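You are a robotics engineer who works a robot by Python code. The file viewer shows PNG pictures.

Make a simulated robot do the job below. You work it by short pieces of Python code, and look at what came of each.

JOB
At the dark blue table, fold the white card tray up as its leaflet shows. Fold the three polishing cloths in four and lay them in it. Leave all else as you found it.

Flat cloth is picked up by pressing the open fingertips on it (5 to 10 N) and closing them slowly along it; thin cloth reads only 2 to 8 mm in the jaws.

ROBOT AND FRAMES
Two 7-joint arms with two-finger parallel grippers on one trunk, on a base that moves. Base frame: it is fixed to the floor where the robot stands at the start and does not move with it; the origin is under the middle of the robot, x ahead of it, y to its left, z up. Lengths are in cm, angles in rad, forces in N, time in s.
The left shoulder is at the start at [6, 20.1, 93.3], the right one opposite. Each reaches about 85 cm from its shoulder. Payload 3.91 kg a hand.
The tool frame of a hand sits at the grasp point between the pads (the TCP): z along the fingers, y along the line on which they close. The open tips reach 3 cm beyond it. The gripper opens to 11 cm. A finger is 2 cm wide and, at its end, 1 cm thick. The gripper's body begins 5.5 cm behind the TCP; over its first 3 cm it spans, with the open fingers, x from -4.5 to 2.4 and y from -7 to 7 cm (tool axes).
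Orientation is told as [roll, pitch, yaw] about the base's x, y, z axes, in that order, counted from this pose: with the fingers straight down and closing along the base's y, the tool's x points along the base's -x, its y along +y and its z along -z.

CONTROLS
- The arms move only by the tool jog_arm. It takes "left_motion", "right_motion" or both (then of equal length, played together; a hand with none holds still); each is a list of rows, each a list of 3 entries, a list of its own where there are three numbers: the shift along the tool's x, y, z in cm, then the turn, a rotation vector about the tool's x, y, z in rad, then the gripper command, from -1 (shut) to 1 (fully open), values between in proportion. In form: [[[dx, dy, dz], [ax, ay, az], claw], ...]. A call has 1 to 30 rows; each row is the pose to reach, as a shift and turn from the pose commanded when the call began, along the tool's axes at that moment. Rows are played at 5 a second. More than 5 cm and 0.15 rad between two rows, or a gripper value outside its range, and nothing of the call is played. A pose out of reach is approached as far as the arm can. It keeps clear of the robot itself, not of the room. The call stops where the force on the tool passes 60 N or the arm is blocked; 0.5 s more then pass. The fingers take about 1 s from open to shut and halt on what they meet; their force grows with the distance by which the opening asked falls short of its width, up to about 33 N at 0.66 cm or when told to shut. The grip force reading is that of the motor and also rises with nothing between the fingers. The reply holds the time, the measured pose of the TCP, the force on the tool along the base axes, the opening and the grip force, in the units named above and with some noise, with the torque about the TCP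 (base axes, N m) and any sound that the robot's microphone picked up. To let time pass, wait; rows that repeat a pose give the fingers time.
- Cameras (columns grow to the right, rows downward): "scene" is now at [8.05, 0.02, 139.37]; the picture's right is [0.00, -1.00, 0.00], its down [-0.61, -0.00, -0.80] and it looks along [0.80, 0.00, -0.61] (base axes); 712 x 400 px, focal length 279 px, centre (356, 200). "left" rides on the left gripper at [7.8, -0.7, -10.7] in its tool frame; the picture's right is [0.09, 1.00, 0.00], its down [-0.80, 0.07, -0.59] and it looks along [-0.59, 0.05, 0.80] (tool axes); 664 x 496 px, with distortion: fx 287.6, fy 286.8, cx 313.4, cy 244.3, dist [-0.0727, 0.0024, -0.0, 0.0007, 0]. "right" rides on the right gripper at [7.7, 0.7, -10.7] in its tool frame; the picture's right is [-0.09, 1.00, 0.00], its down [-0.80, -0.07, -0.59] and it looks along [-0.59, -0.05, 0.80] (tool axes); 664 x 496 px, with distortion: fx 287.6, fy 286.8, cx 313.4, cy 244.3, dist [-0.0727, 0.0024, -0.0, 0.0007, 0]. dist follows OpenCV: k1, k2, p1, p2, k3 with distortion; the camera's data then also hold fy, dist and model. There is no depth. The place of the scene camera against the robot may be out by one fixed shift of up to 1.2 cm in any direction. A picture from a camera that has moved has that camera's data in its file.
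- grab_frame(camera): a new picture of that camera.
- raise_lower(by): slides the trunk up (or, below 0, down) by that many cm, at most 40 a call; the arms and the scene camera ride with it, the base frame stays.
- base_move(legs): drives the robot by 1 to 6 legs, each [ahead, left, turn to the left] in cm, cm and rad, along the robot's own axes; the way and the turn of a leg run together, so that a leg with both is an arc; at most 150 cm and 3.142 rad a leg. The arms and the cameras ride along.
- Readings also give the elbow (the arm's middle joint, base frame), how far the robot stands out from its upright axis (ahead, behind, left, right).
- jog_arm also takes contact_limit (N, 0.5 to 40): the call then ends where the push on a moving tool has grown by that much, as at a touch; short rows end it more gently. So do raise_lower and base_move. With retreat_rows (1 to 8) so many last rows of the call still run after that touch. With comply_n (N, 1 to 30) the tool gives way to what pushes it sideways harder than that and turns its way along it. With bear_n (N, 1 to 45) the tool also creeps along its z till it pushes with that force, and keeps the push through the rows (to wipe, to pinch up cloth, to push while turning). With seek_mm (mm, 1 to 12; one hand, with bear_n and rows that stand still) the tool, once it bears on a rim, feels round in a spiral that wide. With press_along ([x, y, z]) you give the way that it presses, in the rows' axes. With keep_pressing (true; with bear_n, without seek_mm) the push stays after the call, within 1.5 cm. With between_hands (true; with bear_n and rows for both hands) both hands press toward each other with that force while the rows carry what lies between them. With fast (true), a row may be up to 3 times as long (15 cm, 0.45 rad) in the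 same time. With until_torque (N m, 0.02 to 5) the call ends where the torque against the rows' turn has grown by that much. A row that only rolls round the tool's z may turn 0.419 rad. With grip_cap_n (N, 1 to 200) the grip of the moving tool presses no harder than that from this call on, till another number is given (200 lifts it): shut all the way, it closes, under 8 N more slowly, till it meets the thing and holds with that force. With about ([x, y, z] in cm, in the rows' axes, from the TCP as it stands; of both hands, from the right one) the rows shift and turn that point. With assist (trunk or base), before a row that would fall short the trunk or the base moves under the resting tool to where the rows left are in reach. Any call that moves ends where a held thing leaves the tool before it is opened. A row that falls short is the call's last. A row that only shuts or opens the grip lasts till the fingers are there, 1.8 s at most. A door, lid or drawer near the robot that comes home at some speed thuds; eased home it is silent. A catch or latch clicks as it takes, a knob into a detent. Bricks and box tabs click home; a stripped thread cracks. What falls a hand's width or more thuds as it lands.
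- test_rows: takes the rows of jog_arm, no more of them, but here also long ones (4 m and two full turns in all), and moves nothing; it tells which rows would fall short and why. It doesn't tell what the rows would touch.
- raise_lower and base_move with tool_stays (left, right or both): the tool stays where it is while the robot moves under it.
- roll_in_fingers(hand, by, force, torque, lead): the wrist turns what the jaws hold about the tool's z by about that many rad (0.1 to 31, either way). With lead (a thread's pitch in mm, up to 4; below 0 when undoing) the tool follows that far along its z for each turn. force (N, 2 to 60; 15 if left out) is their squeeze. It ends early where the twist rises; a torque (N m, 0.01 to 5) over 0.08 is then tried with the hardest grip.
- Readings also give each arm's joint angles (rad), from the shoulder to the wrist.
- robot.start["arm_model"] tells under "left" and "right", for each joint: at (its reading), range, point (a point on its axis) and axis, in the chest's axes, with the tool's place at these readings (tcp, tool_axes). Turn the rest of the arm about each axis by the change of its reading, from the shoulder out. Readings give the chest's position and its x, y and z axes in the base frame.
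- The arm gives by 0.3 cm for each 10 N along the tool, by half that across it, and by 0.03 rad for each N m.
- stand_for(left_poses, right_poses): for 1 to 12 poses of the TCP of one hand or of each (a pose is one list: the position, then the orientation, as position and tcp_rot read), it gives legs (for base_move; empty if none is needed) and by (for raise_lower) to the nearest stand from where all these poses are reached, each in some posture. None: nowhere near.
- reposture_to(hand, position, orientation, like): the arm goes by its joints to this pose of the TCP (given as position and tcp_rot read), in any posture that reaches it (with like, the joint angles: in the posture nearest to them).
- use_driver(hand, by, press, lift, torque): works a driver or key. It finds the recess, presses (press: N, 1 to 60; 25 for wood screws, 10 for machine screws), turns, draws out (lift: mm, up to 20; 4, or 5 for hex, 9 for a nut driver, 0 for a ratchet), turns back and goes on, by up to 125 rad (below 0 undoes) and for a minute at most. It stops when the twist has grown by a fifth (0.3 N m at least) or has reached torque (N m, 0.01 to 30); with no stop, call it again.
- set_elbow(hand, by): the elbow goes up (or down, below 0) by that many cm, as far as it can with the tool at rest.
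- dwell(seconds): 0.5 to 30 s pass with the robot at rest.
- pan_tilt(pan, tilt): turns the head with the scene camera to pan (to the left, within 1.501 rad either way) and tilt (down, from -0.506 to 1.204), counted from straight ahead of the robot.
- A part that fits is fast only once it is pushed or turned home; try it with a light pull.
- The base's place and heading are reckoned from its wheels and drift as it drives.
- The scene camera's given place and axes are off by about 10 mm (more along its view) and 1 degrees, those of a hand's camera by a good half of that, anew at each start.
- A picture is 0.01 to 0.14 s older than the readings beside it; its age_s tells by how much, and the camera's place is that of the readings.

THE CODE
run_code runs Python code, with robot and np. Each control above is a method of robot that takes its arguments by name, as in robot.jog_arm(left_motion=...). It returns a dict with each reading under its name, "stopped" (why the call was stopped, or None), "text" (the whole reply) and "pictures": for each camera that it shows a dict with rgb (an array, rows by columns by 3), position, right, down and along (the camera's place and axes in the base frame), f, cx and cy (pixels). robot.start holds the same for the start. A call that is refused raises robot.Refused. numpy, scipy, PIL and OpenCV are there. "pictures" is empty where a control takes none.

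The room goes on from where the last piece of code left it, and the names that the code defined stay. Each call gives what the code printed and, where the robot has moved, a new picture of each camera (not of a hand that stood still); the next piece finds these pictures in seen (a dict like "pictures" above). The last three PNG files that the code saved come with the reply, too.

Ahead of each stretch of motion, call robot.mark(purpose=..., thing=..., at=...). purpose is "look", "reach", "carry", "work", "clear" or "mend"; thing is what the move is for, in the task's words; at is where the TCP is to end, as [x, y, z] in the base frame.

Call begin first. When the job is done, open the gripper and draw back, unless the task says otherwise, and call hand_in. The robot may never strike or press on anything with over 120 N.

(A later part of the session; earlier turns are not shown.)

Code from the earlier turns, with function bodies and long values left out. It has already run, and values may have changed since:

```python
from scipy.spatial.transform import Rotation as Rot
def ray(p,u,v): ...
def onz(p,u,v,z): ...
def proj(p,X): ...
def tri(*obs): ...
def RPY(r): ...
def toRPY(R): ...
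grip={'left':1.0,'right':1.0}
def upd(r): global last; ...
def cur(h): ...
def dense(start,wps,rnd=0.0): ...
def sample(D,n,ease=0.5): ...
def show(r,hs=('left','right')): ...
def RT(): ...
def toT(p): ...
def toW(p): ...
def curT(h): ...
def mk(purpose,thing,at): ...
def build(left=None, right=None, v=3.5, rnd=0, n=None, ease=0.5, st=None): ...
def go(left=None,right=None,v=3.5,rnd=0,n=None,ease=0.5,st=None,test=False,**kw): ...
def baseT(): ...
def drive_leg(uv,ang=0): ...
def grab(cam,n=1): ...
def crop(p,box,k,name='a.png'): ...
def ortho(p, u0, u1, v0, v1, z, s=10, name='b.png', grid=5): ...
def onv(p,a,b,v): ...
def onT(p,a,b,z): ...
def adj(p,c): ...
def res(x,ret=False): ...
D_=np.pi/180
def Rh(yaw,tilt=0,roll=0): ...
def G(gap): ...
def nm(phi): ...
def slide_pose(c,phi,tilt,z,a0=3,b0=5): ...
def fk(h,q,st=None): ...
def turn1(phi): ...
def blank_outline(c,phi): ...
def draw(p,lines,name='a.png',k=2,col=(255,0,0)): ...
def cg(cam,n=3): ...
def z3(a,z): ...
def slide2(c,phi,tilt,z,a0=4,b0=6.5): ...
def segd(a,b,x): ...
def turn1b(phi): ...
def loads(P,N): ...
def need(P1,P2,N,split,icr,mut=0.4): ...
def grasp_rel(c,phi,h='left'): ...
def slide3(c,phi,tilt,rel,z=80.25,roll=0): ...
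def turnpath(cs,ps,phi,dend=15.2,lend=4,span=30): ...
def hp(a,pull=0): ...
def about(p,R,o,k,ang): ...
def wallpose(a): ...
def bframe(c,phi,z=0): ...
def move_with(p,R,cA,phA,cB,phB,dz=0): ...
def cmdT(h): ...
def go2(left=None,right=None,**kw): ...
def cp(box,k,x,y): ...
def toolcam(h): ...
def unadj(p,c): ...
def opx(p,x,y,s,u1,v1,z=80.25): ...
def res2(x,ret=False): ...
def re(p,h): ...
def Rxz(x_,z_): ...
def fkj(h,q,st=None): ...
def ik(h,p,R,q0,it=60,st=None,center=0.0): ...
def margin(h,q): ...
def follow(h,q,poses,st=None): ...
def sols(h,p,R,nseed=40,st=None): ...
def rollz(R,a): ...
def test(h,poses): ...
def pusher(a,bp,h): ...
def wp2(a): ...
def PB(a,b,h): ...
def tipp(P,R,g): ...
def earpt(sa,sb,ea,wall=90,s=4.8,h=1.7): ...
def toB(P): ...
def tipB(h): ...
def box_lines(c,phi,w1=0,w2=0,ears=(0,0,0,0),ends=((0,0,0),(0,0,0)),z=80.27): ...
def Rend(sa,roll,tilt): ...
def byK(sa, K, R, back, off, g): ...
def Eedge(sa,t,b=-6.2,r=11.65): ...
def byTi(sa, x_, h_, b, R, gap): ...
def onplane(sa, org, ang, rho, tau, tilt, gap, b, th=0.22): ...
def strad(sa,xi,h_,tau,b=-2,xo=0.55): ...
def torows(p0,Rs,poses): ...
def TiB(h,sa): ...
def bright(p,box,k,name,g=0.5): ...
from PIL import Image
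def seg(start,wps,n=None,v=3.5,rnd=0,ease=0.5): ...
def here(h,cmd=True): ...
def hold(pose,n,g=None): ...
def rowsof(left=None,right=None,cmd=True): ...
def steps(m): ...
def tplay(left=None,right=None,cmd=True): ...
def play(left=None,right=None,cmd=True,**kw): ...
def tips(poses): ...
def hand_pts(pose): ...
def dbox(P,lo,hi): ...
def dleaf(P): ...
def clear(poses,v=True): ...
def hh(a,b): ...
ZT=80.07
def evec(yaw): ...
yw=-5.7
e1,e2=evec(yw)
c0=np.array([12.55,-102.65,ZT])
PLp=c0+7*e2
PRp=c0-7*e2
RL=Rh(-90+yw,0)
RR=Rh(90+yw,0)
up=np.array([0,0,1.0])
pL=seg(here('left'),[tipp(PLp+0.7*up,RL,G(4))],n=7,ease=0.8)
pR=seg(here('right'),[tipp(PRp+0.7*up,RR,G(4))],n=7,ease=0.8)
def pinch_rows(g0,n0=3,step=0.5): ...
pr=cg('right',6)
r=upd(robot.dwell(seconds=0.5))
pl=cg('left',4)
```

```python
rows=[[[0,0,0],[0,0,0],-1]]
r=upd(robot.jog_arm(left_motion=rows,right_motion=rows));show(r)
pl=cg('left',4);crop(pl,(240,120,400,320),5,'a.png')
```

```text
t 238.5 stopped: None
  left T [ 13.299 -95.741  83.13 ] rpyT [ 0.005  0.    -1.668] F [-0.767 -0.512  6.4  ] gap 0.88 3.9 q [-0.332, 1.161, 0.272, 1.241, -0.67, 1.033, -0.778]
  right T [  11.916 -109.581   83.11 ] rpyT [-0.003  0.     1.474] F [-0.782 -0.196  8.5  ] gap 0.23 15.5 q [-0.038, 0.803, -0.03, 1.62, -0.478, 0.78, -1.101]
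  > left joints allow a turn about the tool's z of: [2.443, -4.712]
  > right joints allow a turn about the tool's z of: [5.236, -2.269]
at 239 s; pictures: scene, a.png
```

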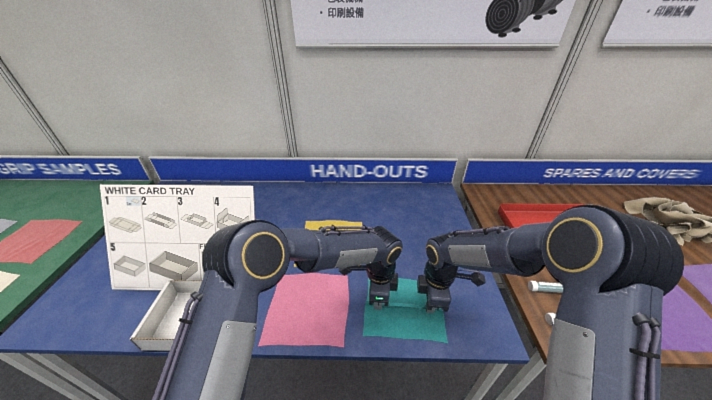

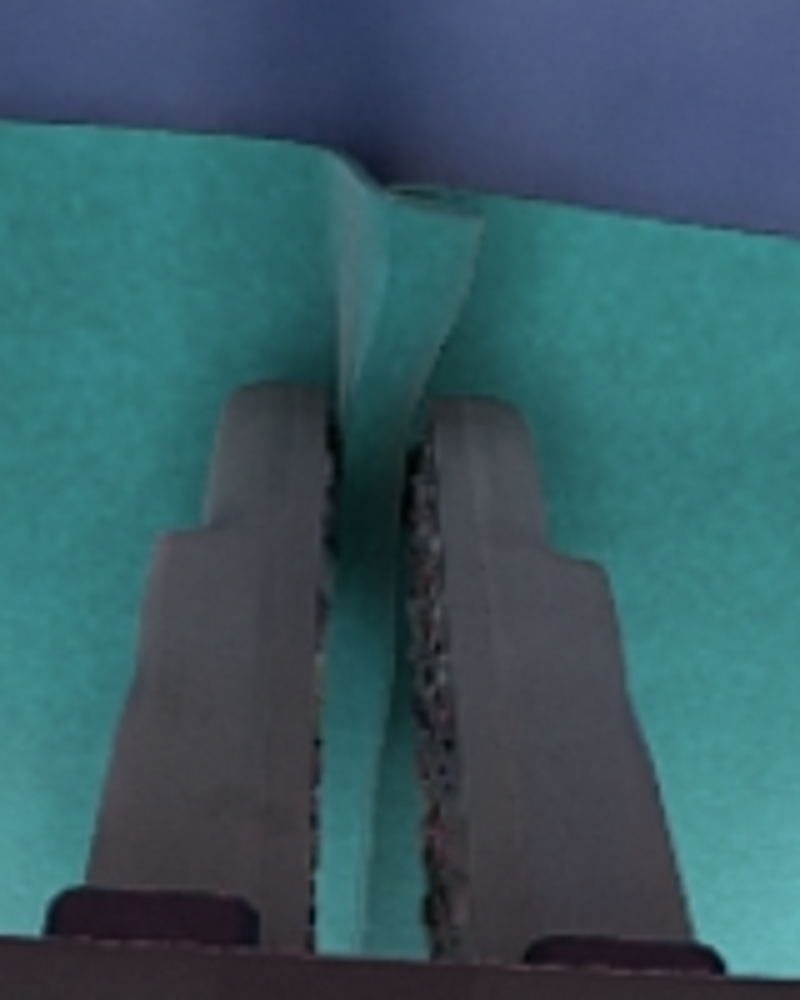

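```python
rows=[[[0,0,-0.2],[0,0,0],-1]]*3
r=upd(robot.jog_arm(left_motion=rows,right_motion=rows,grip_cap_n=25));show(r)
pl=cg('left',4);crop(pl,(240,120,400,320),5,'a.png')
```

```text
t 239.3 stopped: None
  left T [ 13.285 -95.717  83.18 ] rpyT [ 0.003 -0.002 -1.666] F [-0.362 -1.664  1.1  ] gap 0.23 16.1 q [-0.33, 1.157, 0.272, 1.244, -0.668, 1.035, -0.777]
  right T [  11.887 -109.573   83.11 ] rpyT [-0.005 -0.002  1.474] F [1.082 0.528 3.9  ] gap 0.21 32.8 q [-0.038, 0.799, -0.03, 1.625, -0.478, 0.775, -1.1]
  > left joints allow a turn about the tool's z of: [2.443, -4.712]
  > right joints allow a turn about the tool's z of: [5.236, -2.269]
at 239 s; pictures: scene, left, a.png
```

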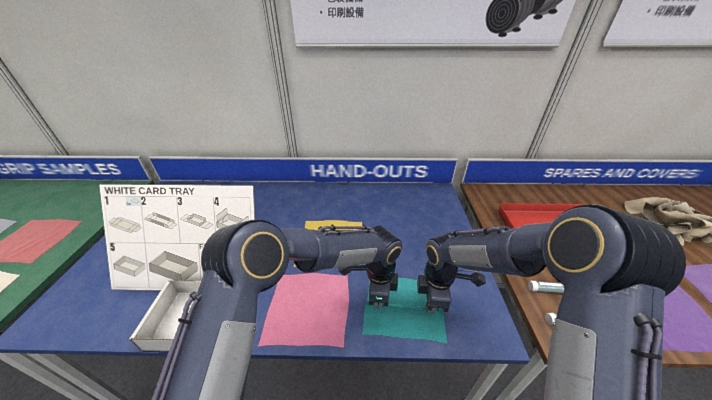

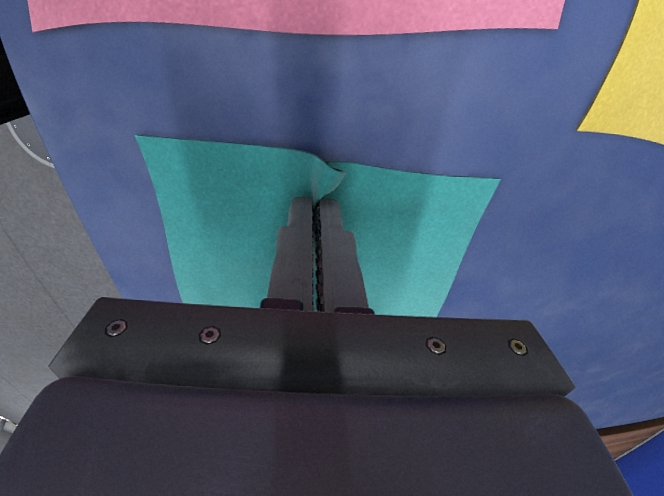

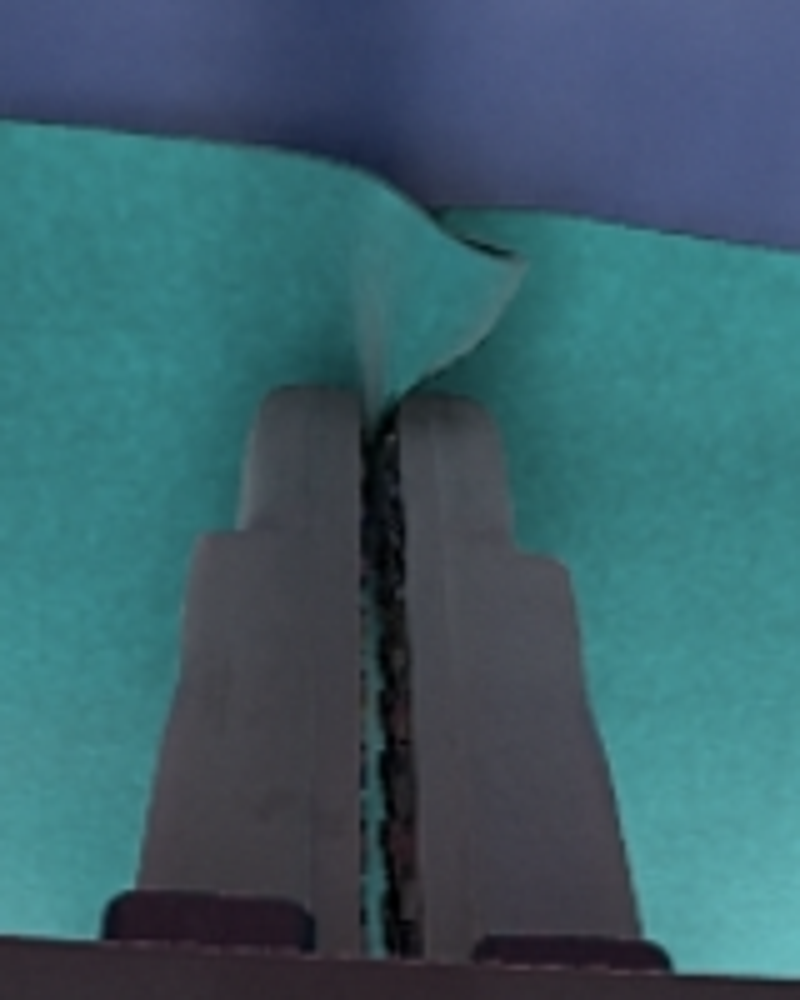

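```python
grip['left']=grip['right']=-1
def two(cen,hgt,sep=7,tilt=0,g=-1,yw_=None):
    yw_=yw if yw_ is None else yw_
    a,b=evec(yw_);Rt=Rot.from_rotvec(-b*tilt*D_).as_matrix()   # +tilt: wrists toward the robot
    c=np.array([cen[0],cen[1],ZT+hgt])
    return tipp(c+sep*b,Rt@Rh(-90+yw_,0),g),tipp(c-sep*b,Rt@Rh(90+yw_,0),g)
print(two(c0,5,tilt=30)[0][1][:,2])
W=[two(c0+0.5*e1,3,7),two(c0+4.5*e1,9.8,7)]
pL=seg(here('left'),[w[0] for w in W],n=10,rnd=1,ease=0.8);pR=seg(here('right'),[w[1] for w in W],n=10,rnd=1,ease=0.8)
if tplay(left=pL,right=pR):
    mk('work','teal polishing cloth (first fold)',pL[-1][0])
    r=play(left=pL,right=pR)
    ps=cg('scene',5);crop(ps,(330,220,500,360),8,'c.png')
```

```text
[ 0.498 -0.05  -0.866]
{'left_motion': (10, np.float64(1.55), np.float64(0.002)), 'right_motion': (10, np.float64(1.58), np.float64(0.002))}
every row is in reach
t 241.9 stopped: None
  left T [ 17.692 -96.182  92.76 ] rpyT [ 0.    -0.002 -1.675] F [-0.154 -2.034 -0.9  ] gap 0.21 32.7 q [-0.368, 1.129, 0.316, 0.948, -0.604, 1.33, -0.923]
  right T [  16.349 -110.106   92.8  ] rpyT [ 0.007 -0.003  1.465] F [ 0.169  1.718 -0.6  ] gap 0.21 32.6 q [-0.056, 0.731, 0.026, 1.37, -0.408, 1.108, -1.19]
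  > left joints allow a turn about the tool's z of: [2.269, -4.363]
  > right joints allow a turn about the tool's z of: [5.061, -2.094]
at 242 s; pictures: scene, right, left, c.png
```

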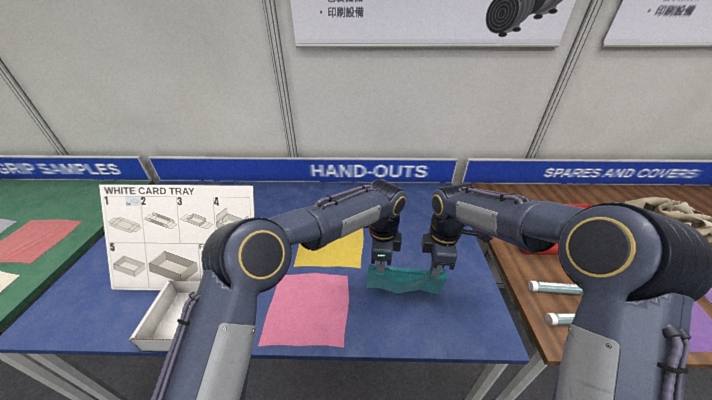

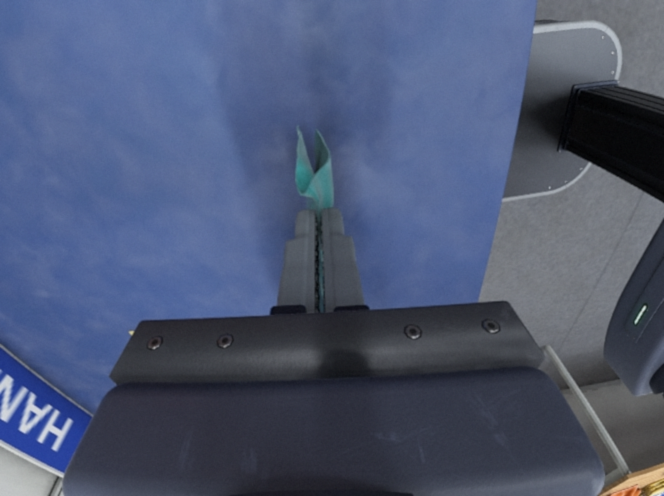

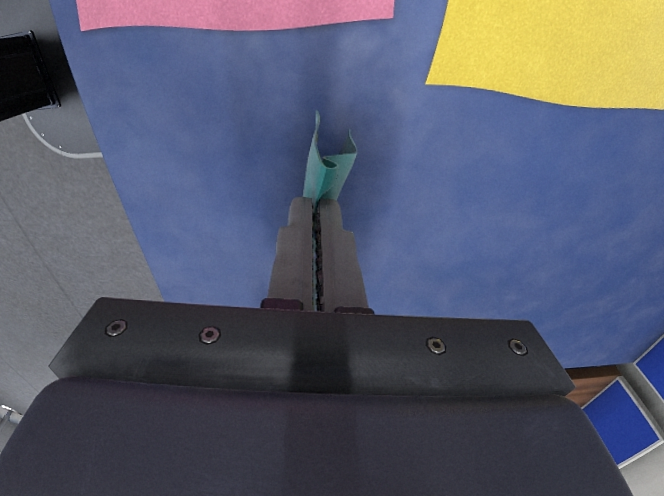

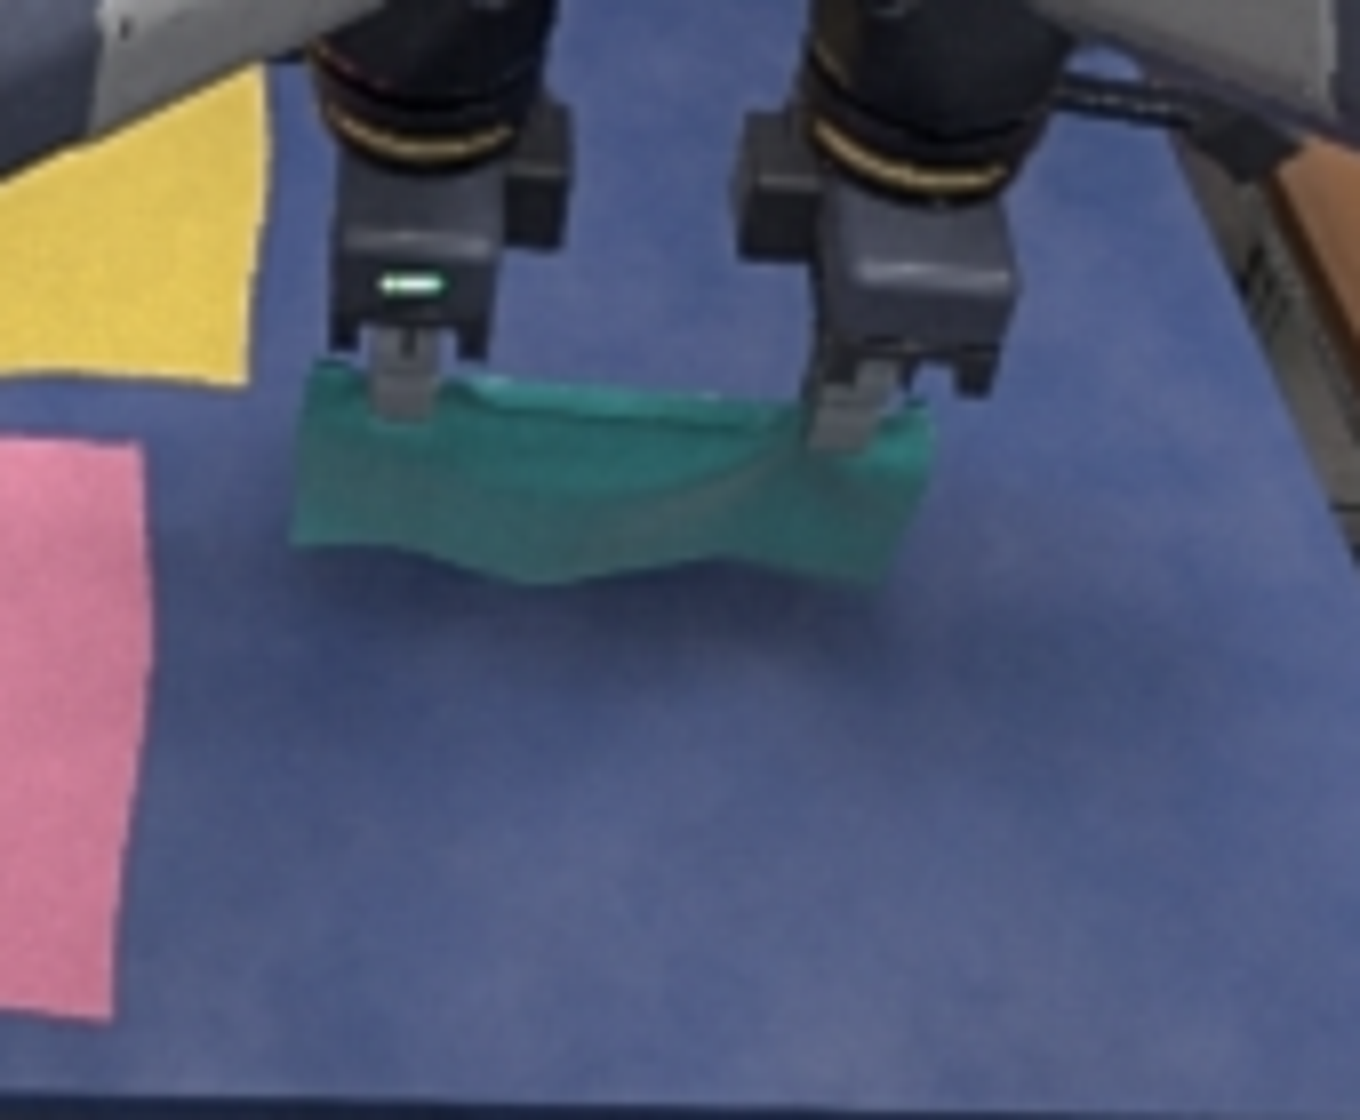

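```python
def two(cen,hgt,sep=7,tilt=0,g=-1,yw_=0,lean=0):
    a,b=evec(yw_);Rt=Rot.from_rotvec(-b*tilt*D_).as_matrix()   # +tilt: wrists toward -e1; lean: wrists apart
    c=np.array([cen[0],cen[1],ZT+hgt])
    return tipp(c+sep*b,Rt@Rh(-90+yw_,lean),g),tipp(c-sep*b,Rt@Rh(90+yw_,lean),g)
def interp(keys,n,ease=0.5,rnd=0.0,wts=None):
    # keys: rows of [u,v,h,sep,tilt,gap,yaw,lean]; sampled by a weighted arc length
    K=np.array(keys,float);w=np.array([1,1,1,1,0.25,0.3,0.25,0.25]) if wts is None else wts
    d=np.r_[0,np.cumsum(np.linalg.norm(np.diff(K,axis=0)*w,axis=1))]
    s=np.linspace(0,d[-1],400);A=np.stack([np.interp(s,d,K[:,j]) for j in range(K.shape[1])],1)
    k=int(rnd/d[-1]*400)
    if k>0:
        E=np.concatenate([2*A[0]-A[k:0:-1],A,2*A[-1]-A[-2:-k-2:-1]]);A=np.stack([np.convolve(E[:,j],np.ones(2*k+1)/(2*k+1),'valid') for j in range(A.shape[1])],1)
    t=np.arange(1,n+1)/n;x=((1-ease)*t+ease*(1-np.cos(np.pi*t))/2)*399
    return np.stack([np.interp(x,np.arange(400),A[:,j]) for j in range(A.shape[1])],1)
def pair(A):
    o=[two(k[:2],k[2],k[3],k[4],G(k[5]),k[6],k[7]) for k in A];return [x[0] for x in o],[x[1] for x in o]
def laykeys(start,yw_,sep,lean=0,H=10.0,run=12,hend=1.3,tend=42):
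    a,b=evec(yw_);st=np.array(start,float)
    prof=((0,1,0),(0.10,0.86,0.05),(0.30,0.70,0.25),(0.55,0.48,0.55),(0.8,0.22,0.85),(1,0,1))
    return [[*(st-a[:2]*run*f),hend+(H-hend)*hh_,sep,tend*tt,0,yw_,lean] for f,hh_,tt in prof]
th=50;st=np.array([18.9,-97.3])
cur0=[17.02,-103.14,9.75,6.98,0,0,yw,0]
A1=interp([cur0,[*st,10.0,6.9,0,0,th,0]],11,ease=0.9)
K=laykeys(st,th,6.9);A2=interp(K,14,ease=0.6,rnd=1)
pL,pR=pair(np.vstack([A1,A2]))
clear(pL);clear(pR);print('hand-hand',min(hh(a,b) for a,b in zip(pL,pR)))
ok=tplay(left=pL,right=pR,cmd=False)
# fold 2 poses
c2=np.array([13.5,-103.7])
for lean in(18,22):
    l,r_=two(c2,0.3,2.75,0,G(4),th-90,lean)
    print(lean,hh(l,r_))
    sL=seg(here('left'),[l],n=14);sR=seg(here('right'),[r_],n=14)
    tplay(left=sL,right=sR,cmd=False)
```

```text
body-table 2.9  fingers-table 0.6  leaflet 26.6 [24 24  3]
body-table 2.9  fingers-table 0.6  leaflet 32.8 [24 24 10]
hand-hand 4.599999999999987
{'left_motion': (25, np.float64(1.56), np.float64(0.133)), 'right_motion': (25, np.float64(1.61), np.float64(0.133))}
every row is in reach
18 2.193780257717711
{'left_motion': (14, np.float64(0.99), np.float64(0.061)), 'right_motion': (14, np.float64(1.05), np.float64(0.061))}
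every row is in reach
22 3.52365739696941
{'left_motion': (14, np.float64(0.98), np.float64(0.064)), 'right_motion': (14, np.float64(1.06), np.float64(0.064))}
every row is in reach
at 243 s; pictures: scene
```

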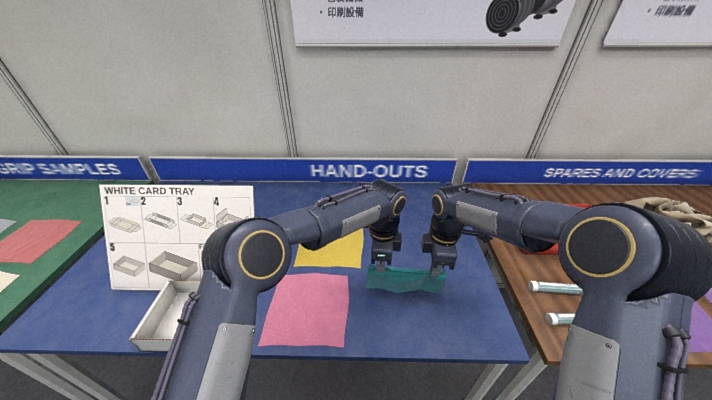

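```python
mk('work','teal polishing cloth (lay the first fold down)',pL[-1][0])
r=play(left=pL,right=pR,cmd=False)
pl=cg('left',4);pr=cg('right',4);ps=cg('scene',5)
crop(ps,(330,220,500,360),8,'c.png');crop(pl,(100,20,560,320),3,'a.png');crop(pr,(100,20,560,320),3,'b.png')
```

```text
t 248.5 stopped: None
  left T [   4.682 -103.63    83.52 ] rpyT [ 0.735  0.005 -0.697] F [ 0.909 -0.462 -0.3  ] gap 0.21 32.7 q [-1.042, 1.361, -0.166, 1.243, -0.784, 1.22, 0.719]
  right T [  15.246 -112.559   83.64 ] rpyT [-0.726  0.002  2.448] F [-0.116  1.071  0.2  ] gap 0.21 33.1 q [0.813, 0.864, 0.689, 1.754, -0.389, 0.33, -2.592]
  > left joints allow a turn about the tool's z of: [3.84, -2.793]
  > right joints allow a turn about the tool's z of: [6.283, -1.047]
at 249 s; pictures: scene, right, left, c.png, a.png, b.png
```

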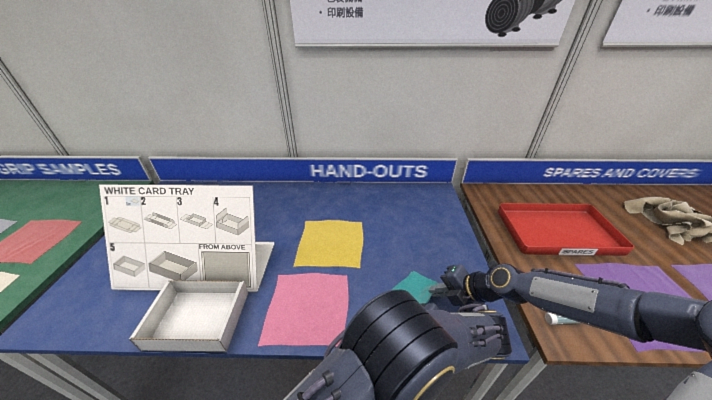

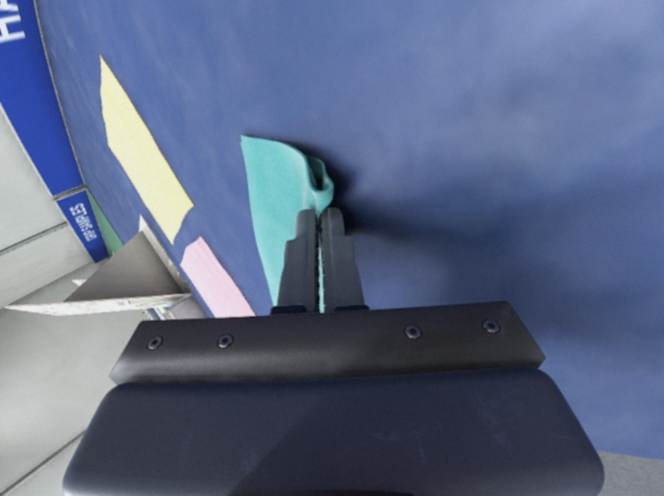

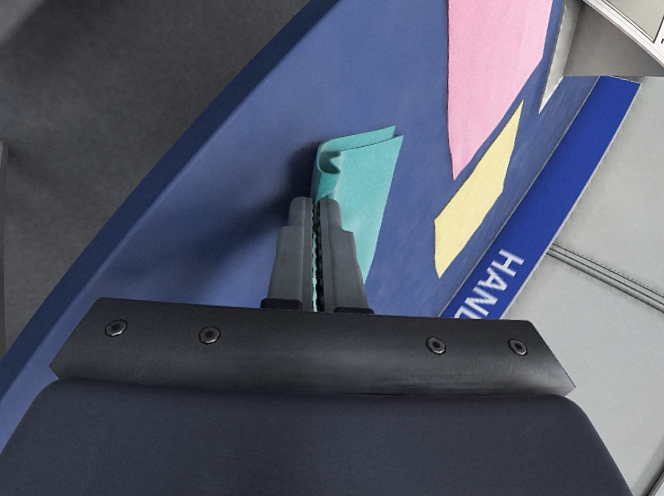

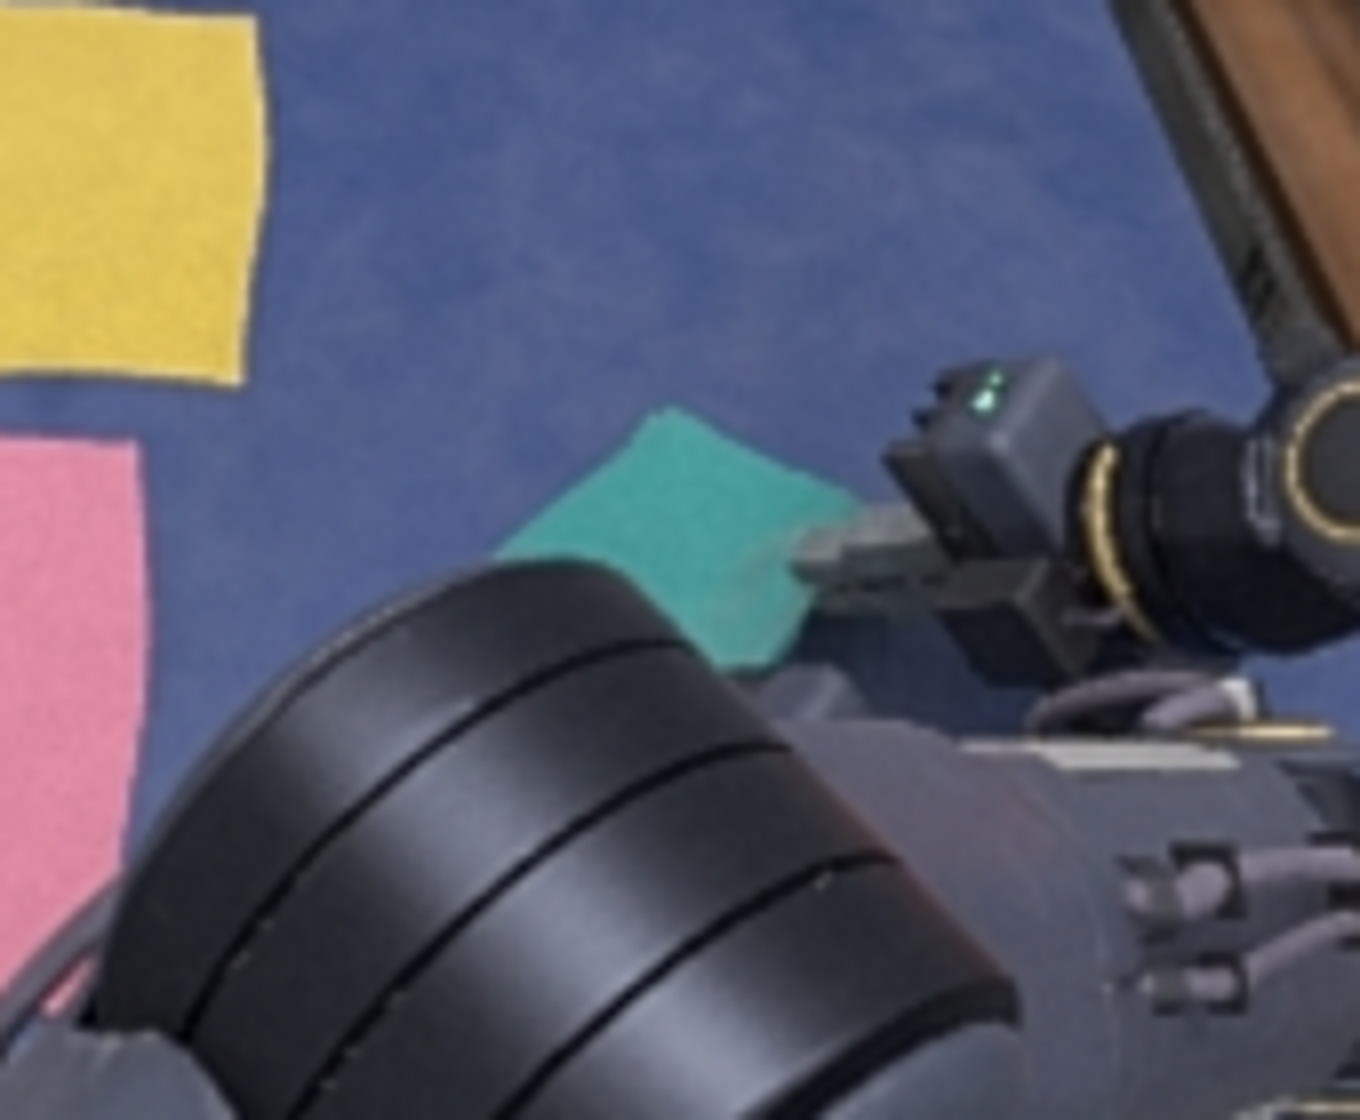

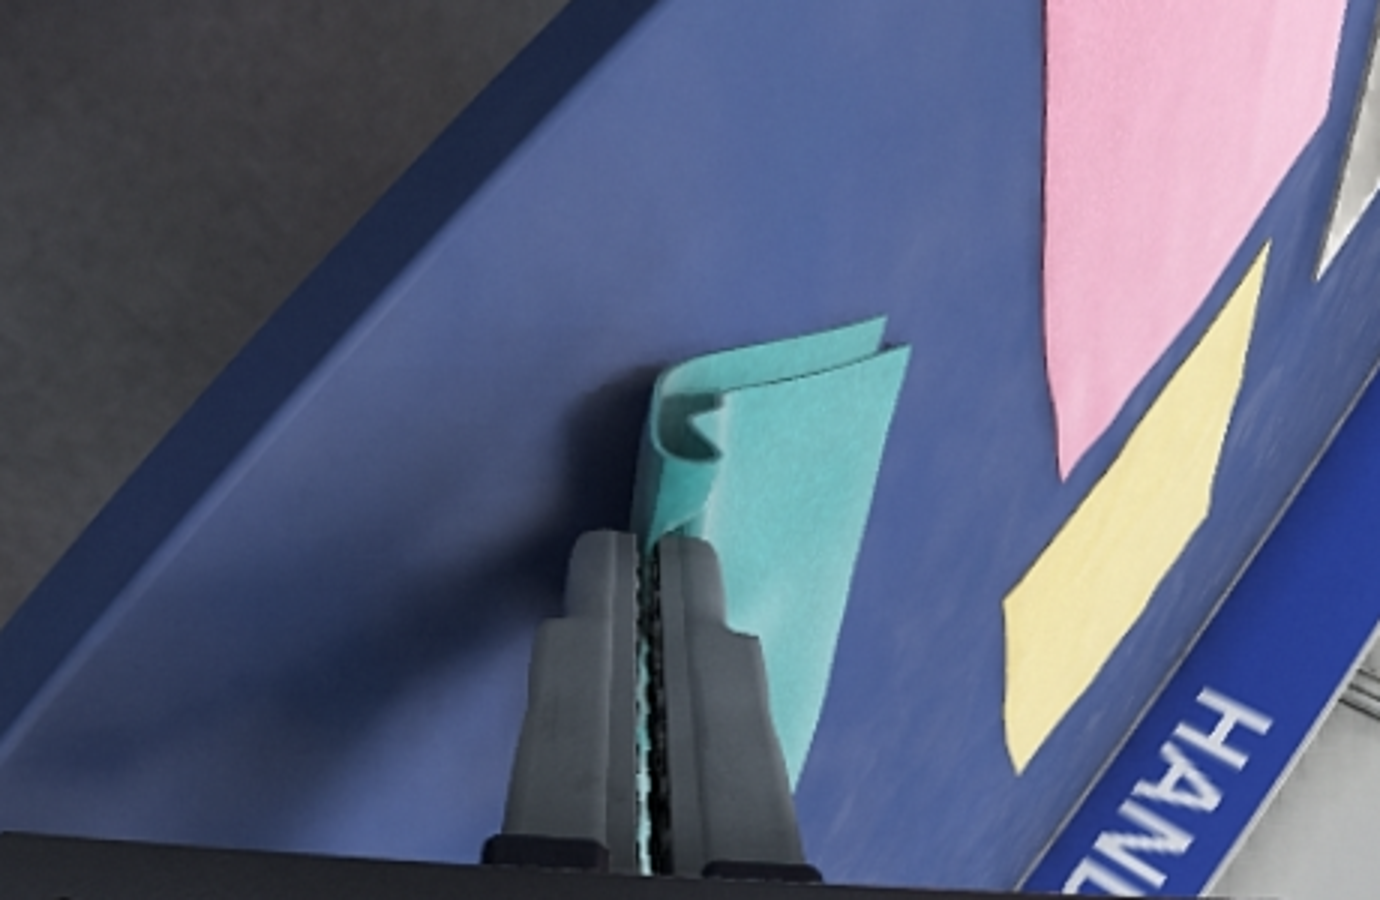

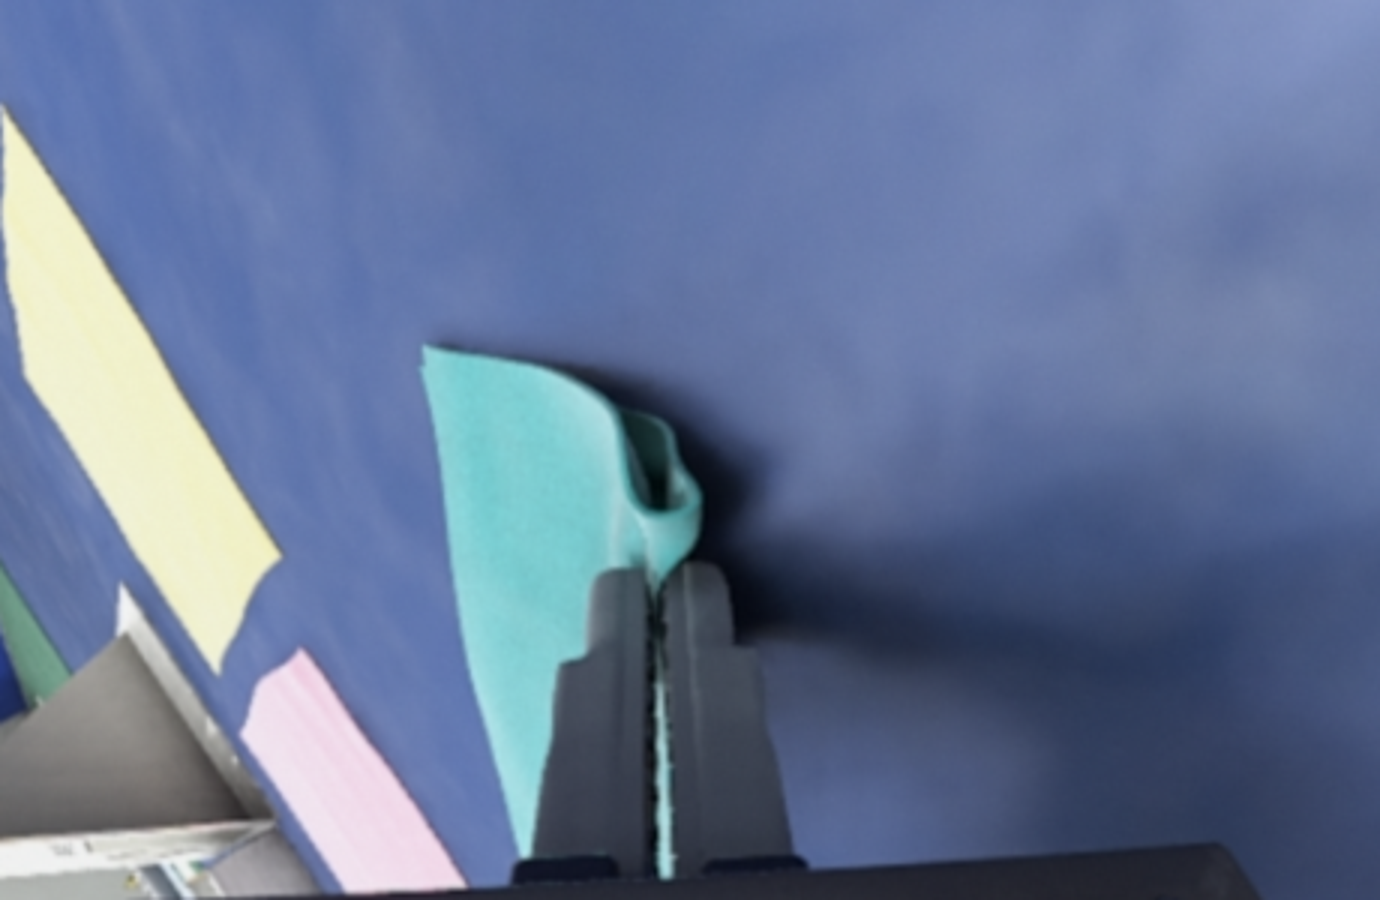

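```python
def release(k,gap=2.4):
    # k: last key; the lower finger stays while the upper one opens, then both draw out of the fold
    k=np.array(k,float);a,b=evec(k[6]);t=k[4]*D_;n=a*np.cos(t)+up*np.sin(t)
    k1=k.copy();k1[:3]+=n*(gap/2-0.1);k1[5]=gap
    k2=k1.copy();k2[:3]+=-a*2.6+up*1.0
    return k1,k2
k1,k2=release(K[-1])
A0=np.array([(np.array(K[-1])+k1)/2,k1,k1]);A0[0,5]=k1[5]
k3=k2.copy();k3[:3]+=[0,0,3.5];k3[4]=34;k3[5]=3
hov=[*c2,6.0,2.75,0,4,th-90,20]
A1=interp([k1,k2,k3,hov],22,ease=0.45,rnd=1.0)
pL,pR=pair(np.vstack([A0,A1]))
clear(pL);clear(pR);print('hand-hand',min(hh(a,b) for a,b in zip(pL,pR)))
if tplay(left=pL,right=pR,cmd=False):
    mk('reach','teal polishing cloth (for the second fold)',pL[-1][0])
    r=play(left=pL,right=pR,cmd=False)
    pl=cg('left',5);pr=cg('right',5);ps=cg('scene',5)
    A=ortho(pl,-2,30,-120,-88,ZT+0.25,s=20,name=None);B=ortho(pr,-2,30,-120,-88,ZT+0.25,s=20,name=None);C=ortho(ps,-2,30,-120,-88,ZT+0.25,s=20,name=None)
    Image.fromarray(np.hstack([A,B,C])).save('a.png')
```

```text
body-table 3.3  fingers-table 0.2  leaflet 28.2 [ 0  0 21]
body-table 3.3  fingers-table 0.2  leaflet 42.8 [ 0  0 24]
hand-hand 2.8571088494631804
{'left_motion': (25, np.float64(1.34), np.float64(0.133)), 'right_motion': (25, np.float64(1.34), np.float64(0.116))}
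every row is in reach
t 254.0 stopped: None
  left T [  15.932 -100.726   88.96 ] rpyT [-0.005 -0.349 -2.268] F [ 0.096 -0.027  0.1  ] gap 3.91 0.1 q [-0.213, 1.311, 0.632, 0.838, -0.586, 1.375, -1.546]
  right T [  11.068 -106.602   88.87 ] rpyT [-0.002 -0.349  0.875] F [0.535 0.058 0.1  ] gap 3.91 0.0 q [-0.042, 0.581, -0.051, 1.827, -0.103, 0.511, -0.826]
  > left joints allow a turn about the tool's z of: [1.571, -4.887]
  > right joints allow a turn about the tool's z of: [4.712, -2.967]
at 254 s; pictures: scene, right, left, a.png
```

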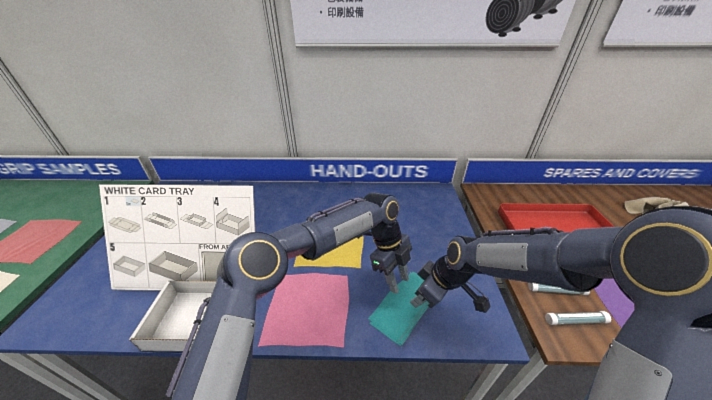

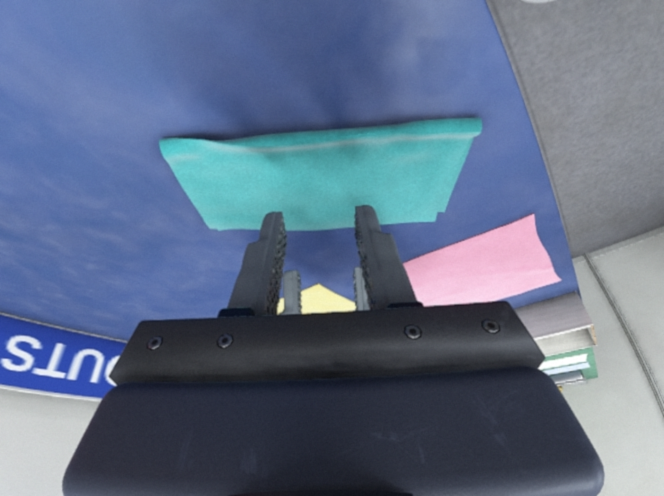

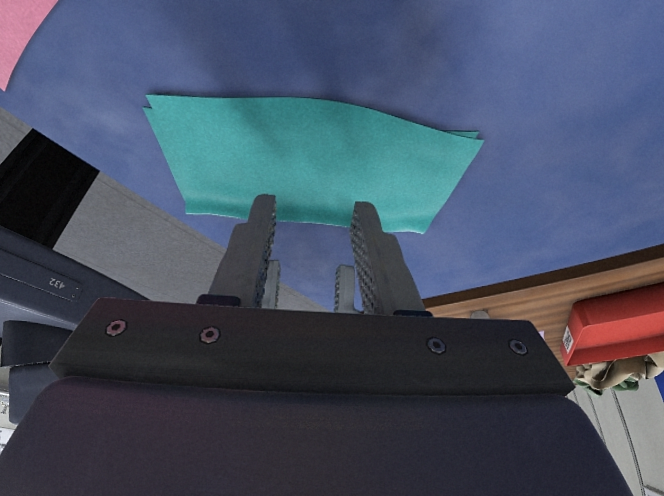

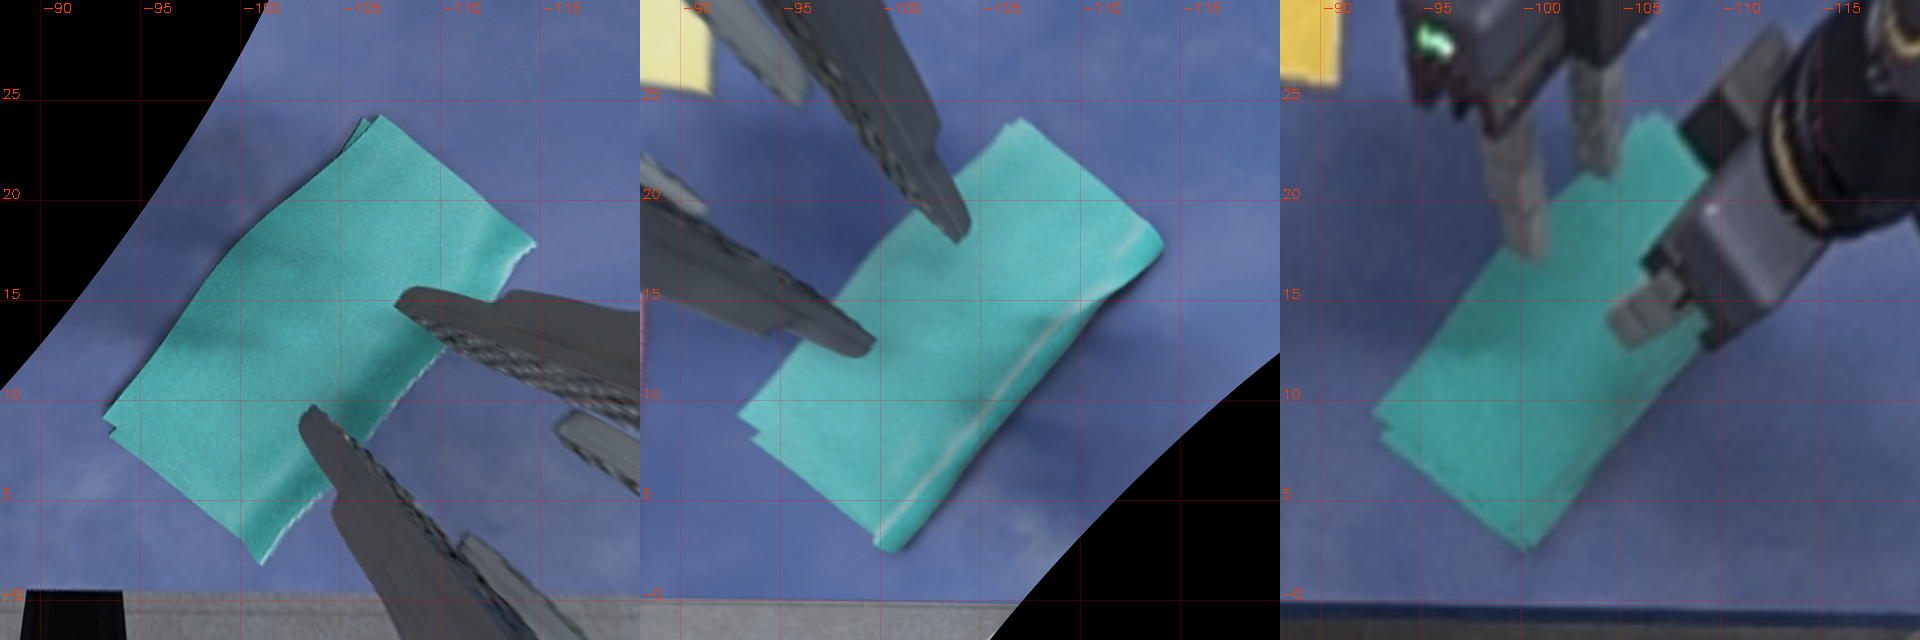

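```python
y2=-41.7;c2=np.array([13.4,-103.35])
def pinch_rows(gs,n0=3): return [[[0,0,0],[0,0,0],float(G(g))] for g in [gs[0]]*n0+list(gs[1:])]
A=interp([hov,[*c2,1.1,2.8,0,4.2,y2,20]],4,ease=0.8)
pL,pR=pair(A)
if tplay(left=pL,right=pR,cmd=False):
    mk('reach','teal polishing cloth (for the second fold)',pL[-1][0])
    r=play(left=pL,right=pR,cmd=False)
    if r['stopped'] is None:
        mk('work','teal polishing cloth (pinch up both layers)',pL[-1][0]-0.6*up)
        rows=pinch_rows([4.2,3.5,2.8,2.1,1.4,0])
        r=upd(robot.jog_arm(left_motion=rows,right_motion=rows,bear_n=7));show(r);grip['left']=grip['right']=-1
        pl=cg('left',4);pr=cg('right',4)
        crop(pl,(100,60,560,330),3,'a.png');crop(pr,(100,60,560,330),3,'b.png')
```

```text
{'left_motion': (4, np.float64(1.63), np.float64(0.01)), 'right_motion': (4, np.float64(1.64), np.float64(0.01))}
every row is in reach
t 255.3 stopped: None
  left T [  15.923 -100.536   83.94 ] rpyT [ 0.    -0.349 -2.296] F [ 0.663 -0.601 -0.4  ] gap 4.2 0.1 q [-0.187, 1.381, 0.607, 0.853, -0.609, 1.295, -1.592]
  right T [  10.852 -106.147   83.9  ] rpyT [-0.    -0.354  0.842] F [ 0.262 -0.177  0.   ] gap 4.2 0.0 q [-0.019, 0.691, -0.061, 1.855, -0.103, 0.358, -0.813]
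  > left joints allow a turn about the tool's z of: [1.571, -5.061]
  > right joints allow a turn about the tool's z of: [4.887, -2.967]
t 268.2 stopped: None
  left T [  15.71  -100.778   83.35 ] rpyT [ 0.005 -0.351 -2.296] F [-0.293  0.809  7.3  ] gap 0.8 25.3 q [-0.187, 1.389, 0.602, 0.859, -0.609, 1.276, -1.59]
  right T [  11.119 -105.9     83.31 ] rpyT [-0.002 -0.36   0.842] F [1.602 0.901 8.4  ] gap 0.29 33.0 q [-0.012, 0.714, -0.056, 1.845, -0.105, 0.342, -0.812]
  > left joints allow a turn about the tool's z of: [1.571, -5.061]
  > right joints allow a turn about the tool's z of: [4.887, -2.967]
at 269 s; pictures: scene, right, left, a.png, b.png
```

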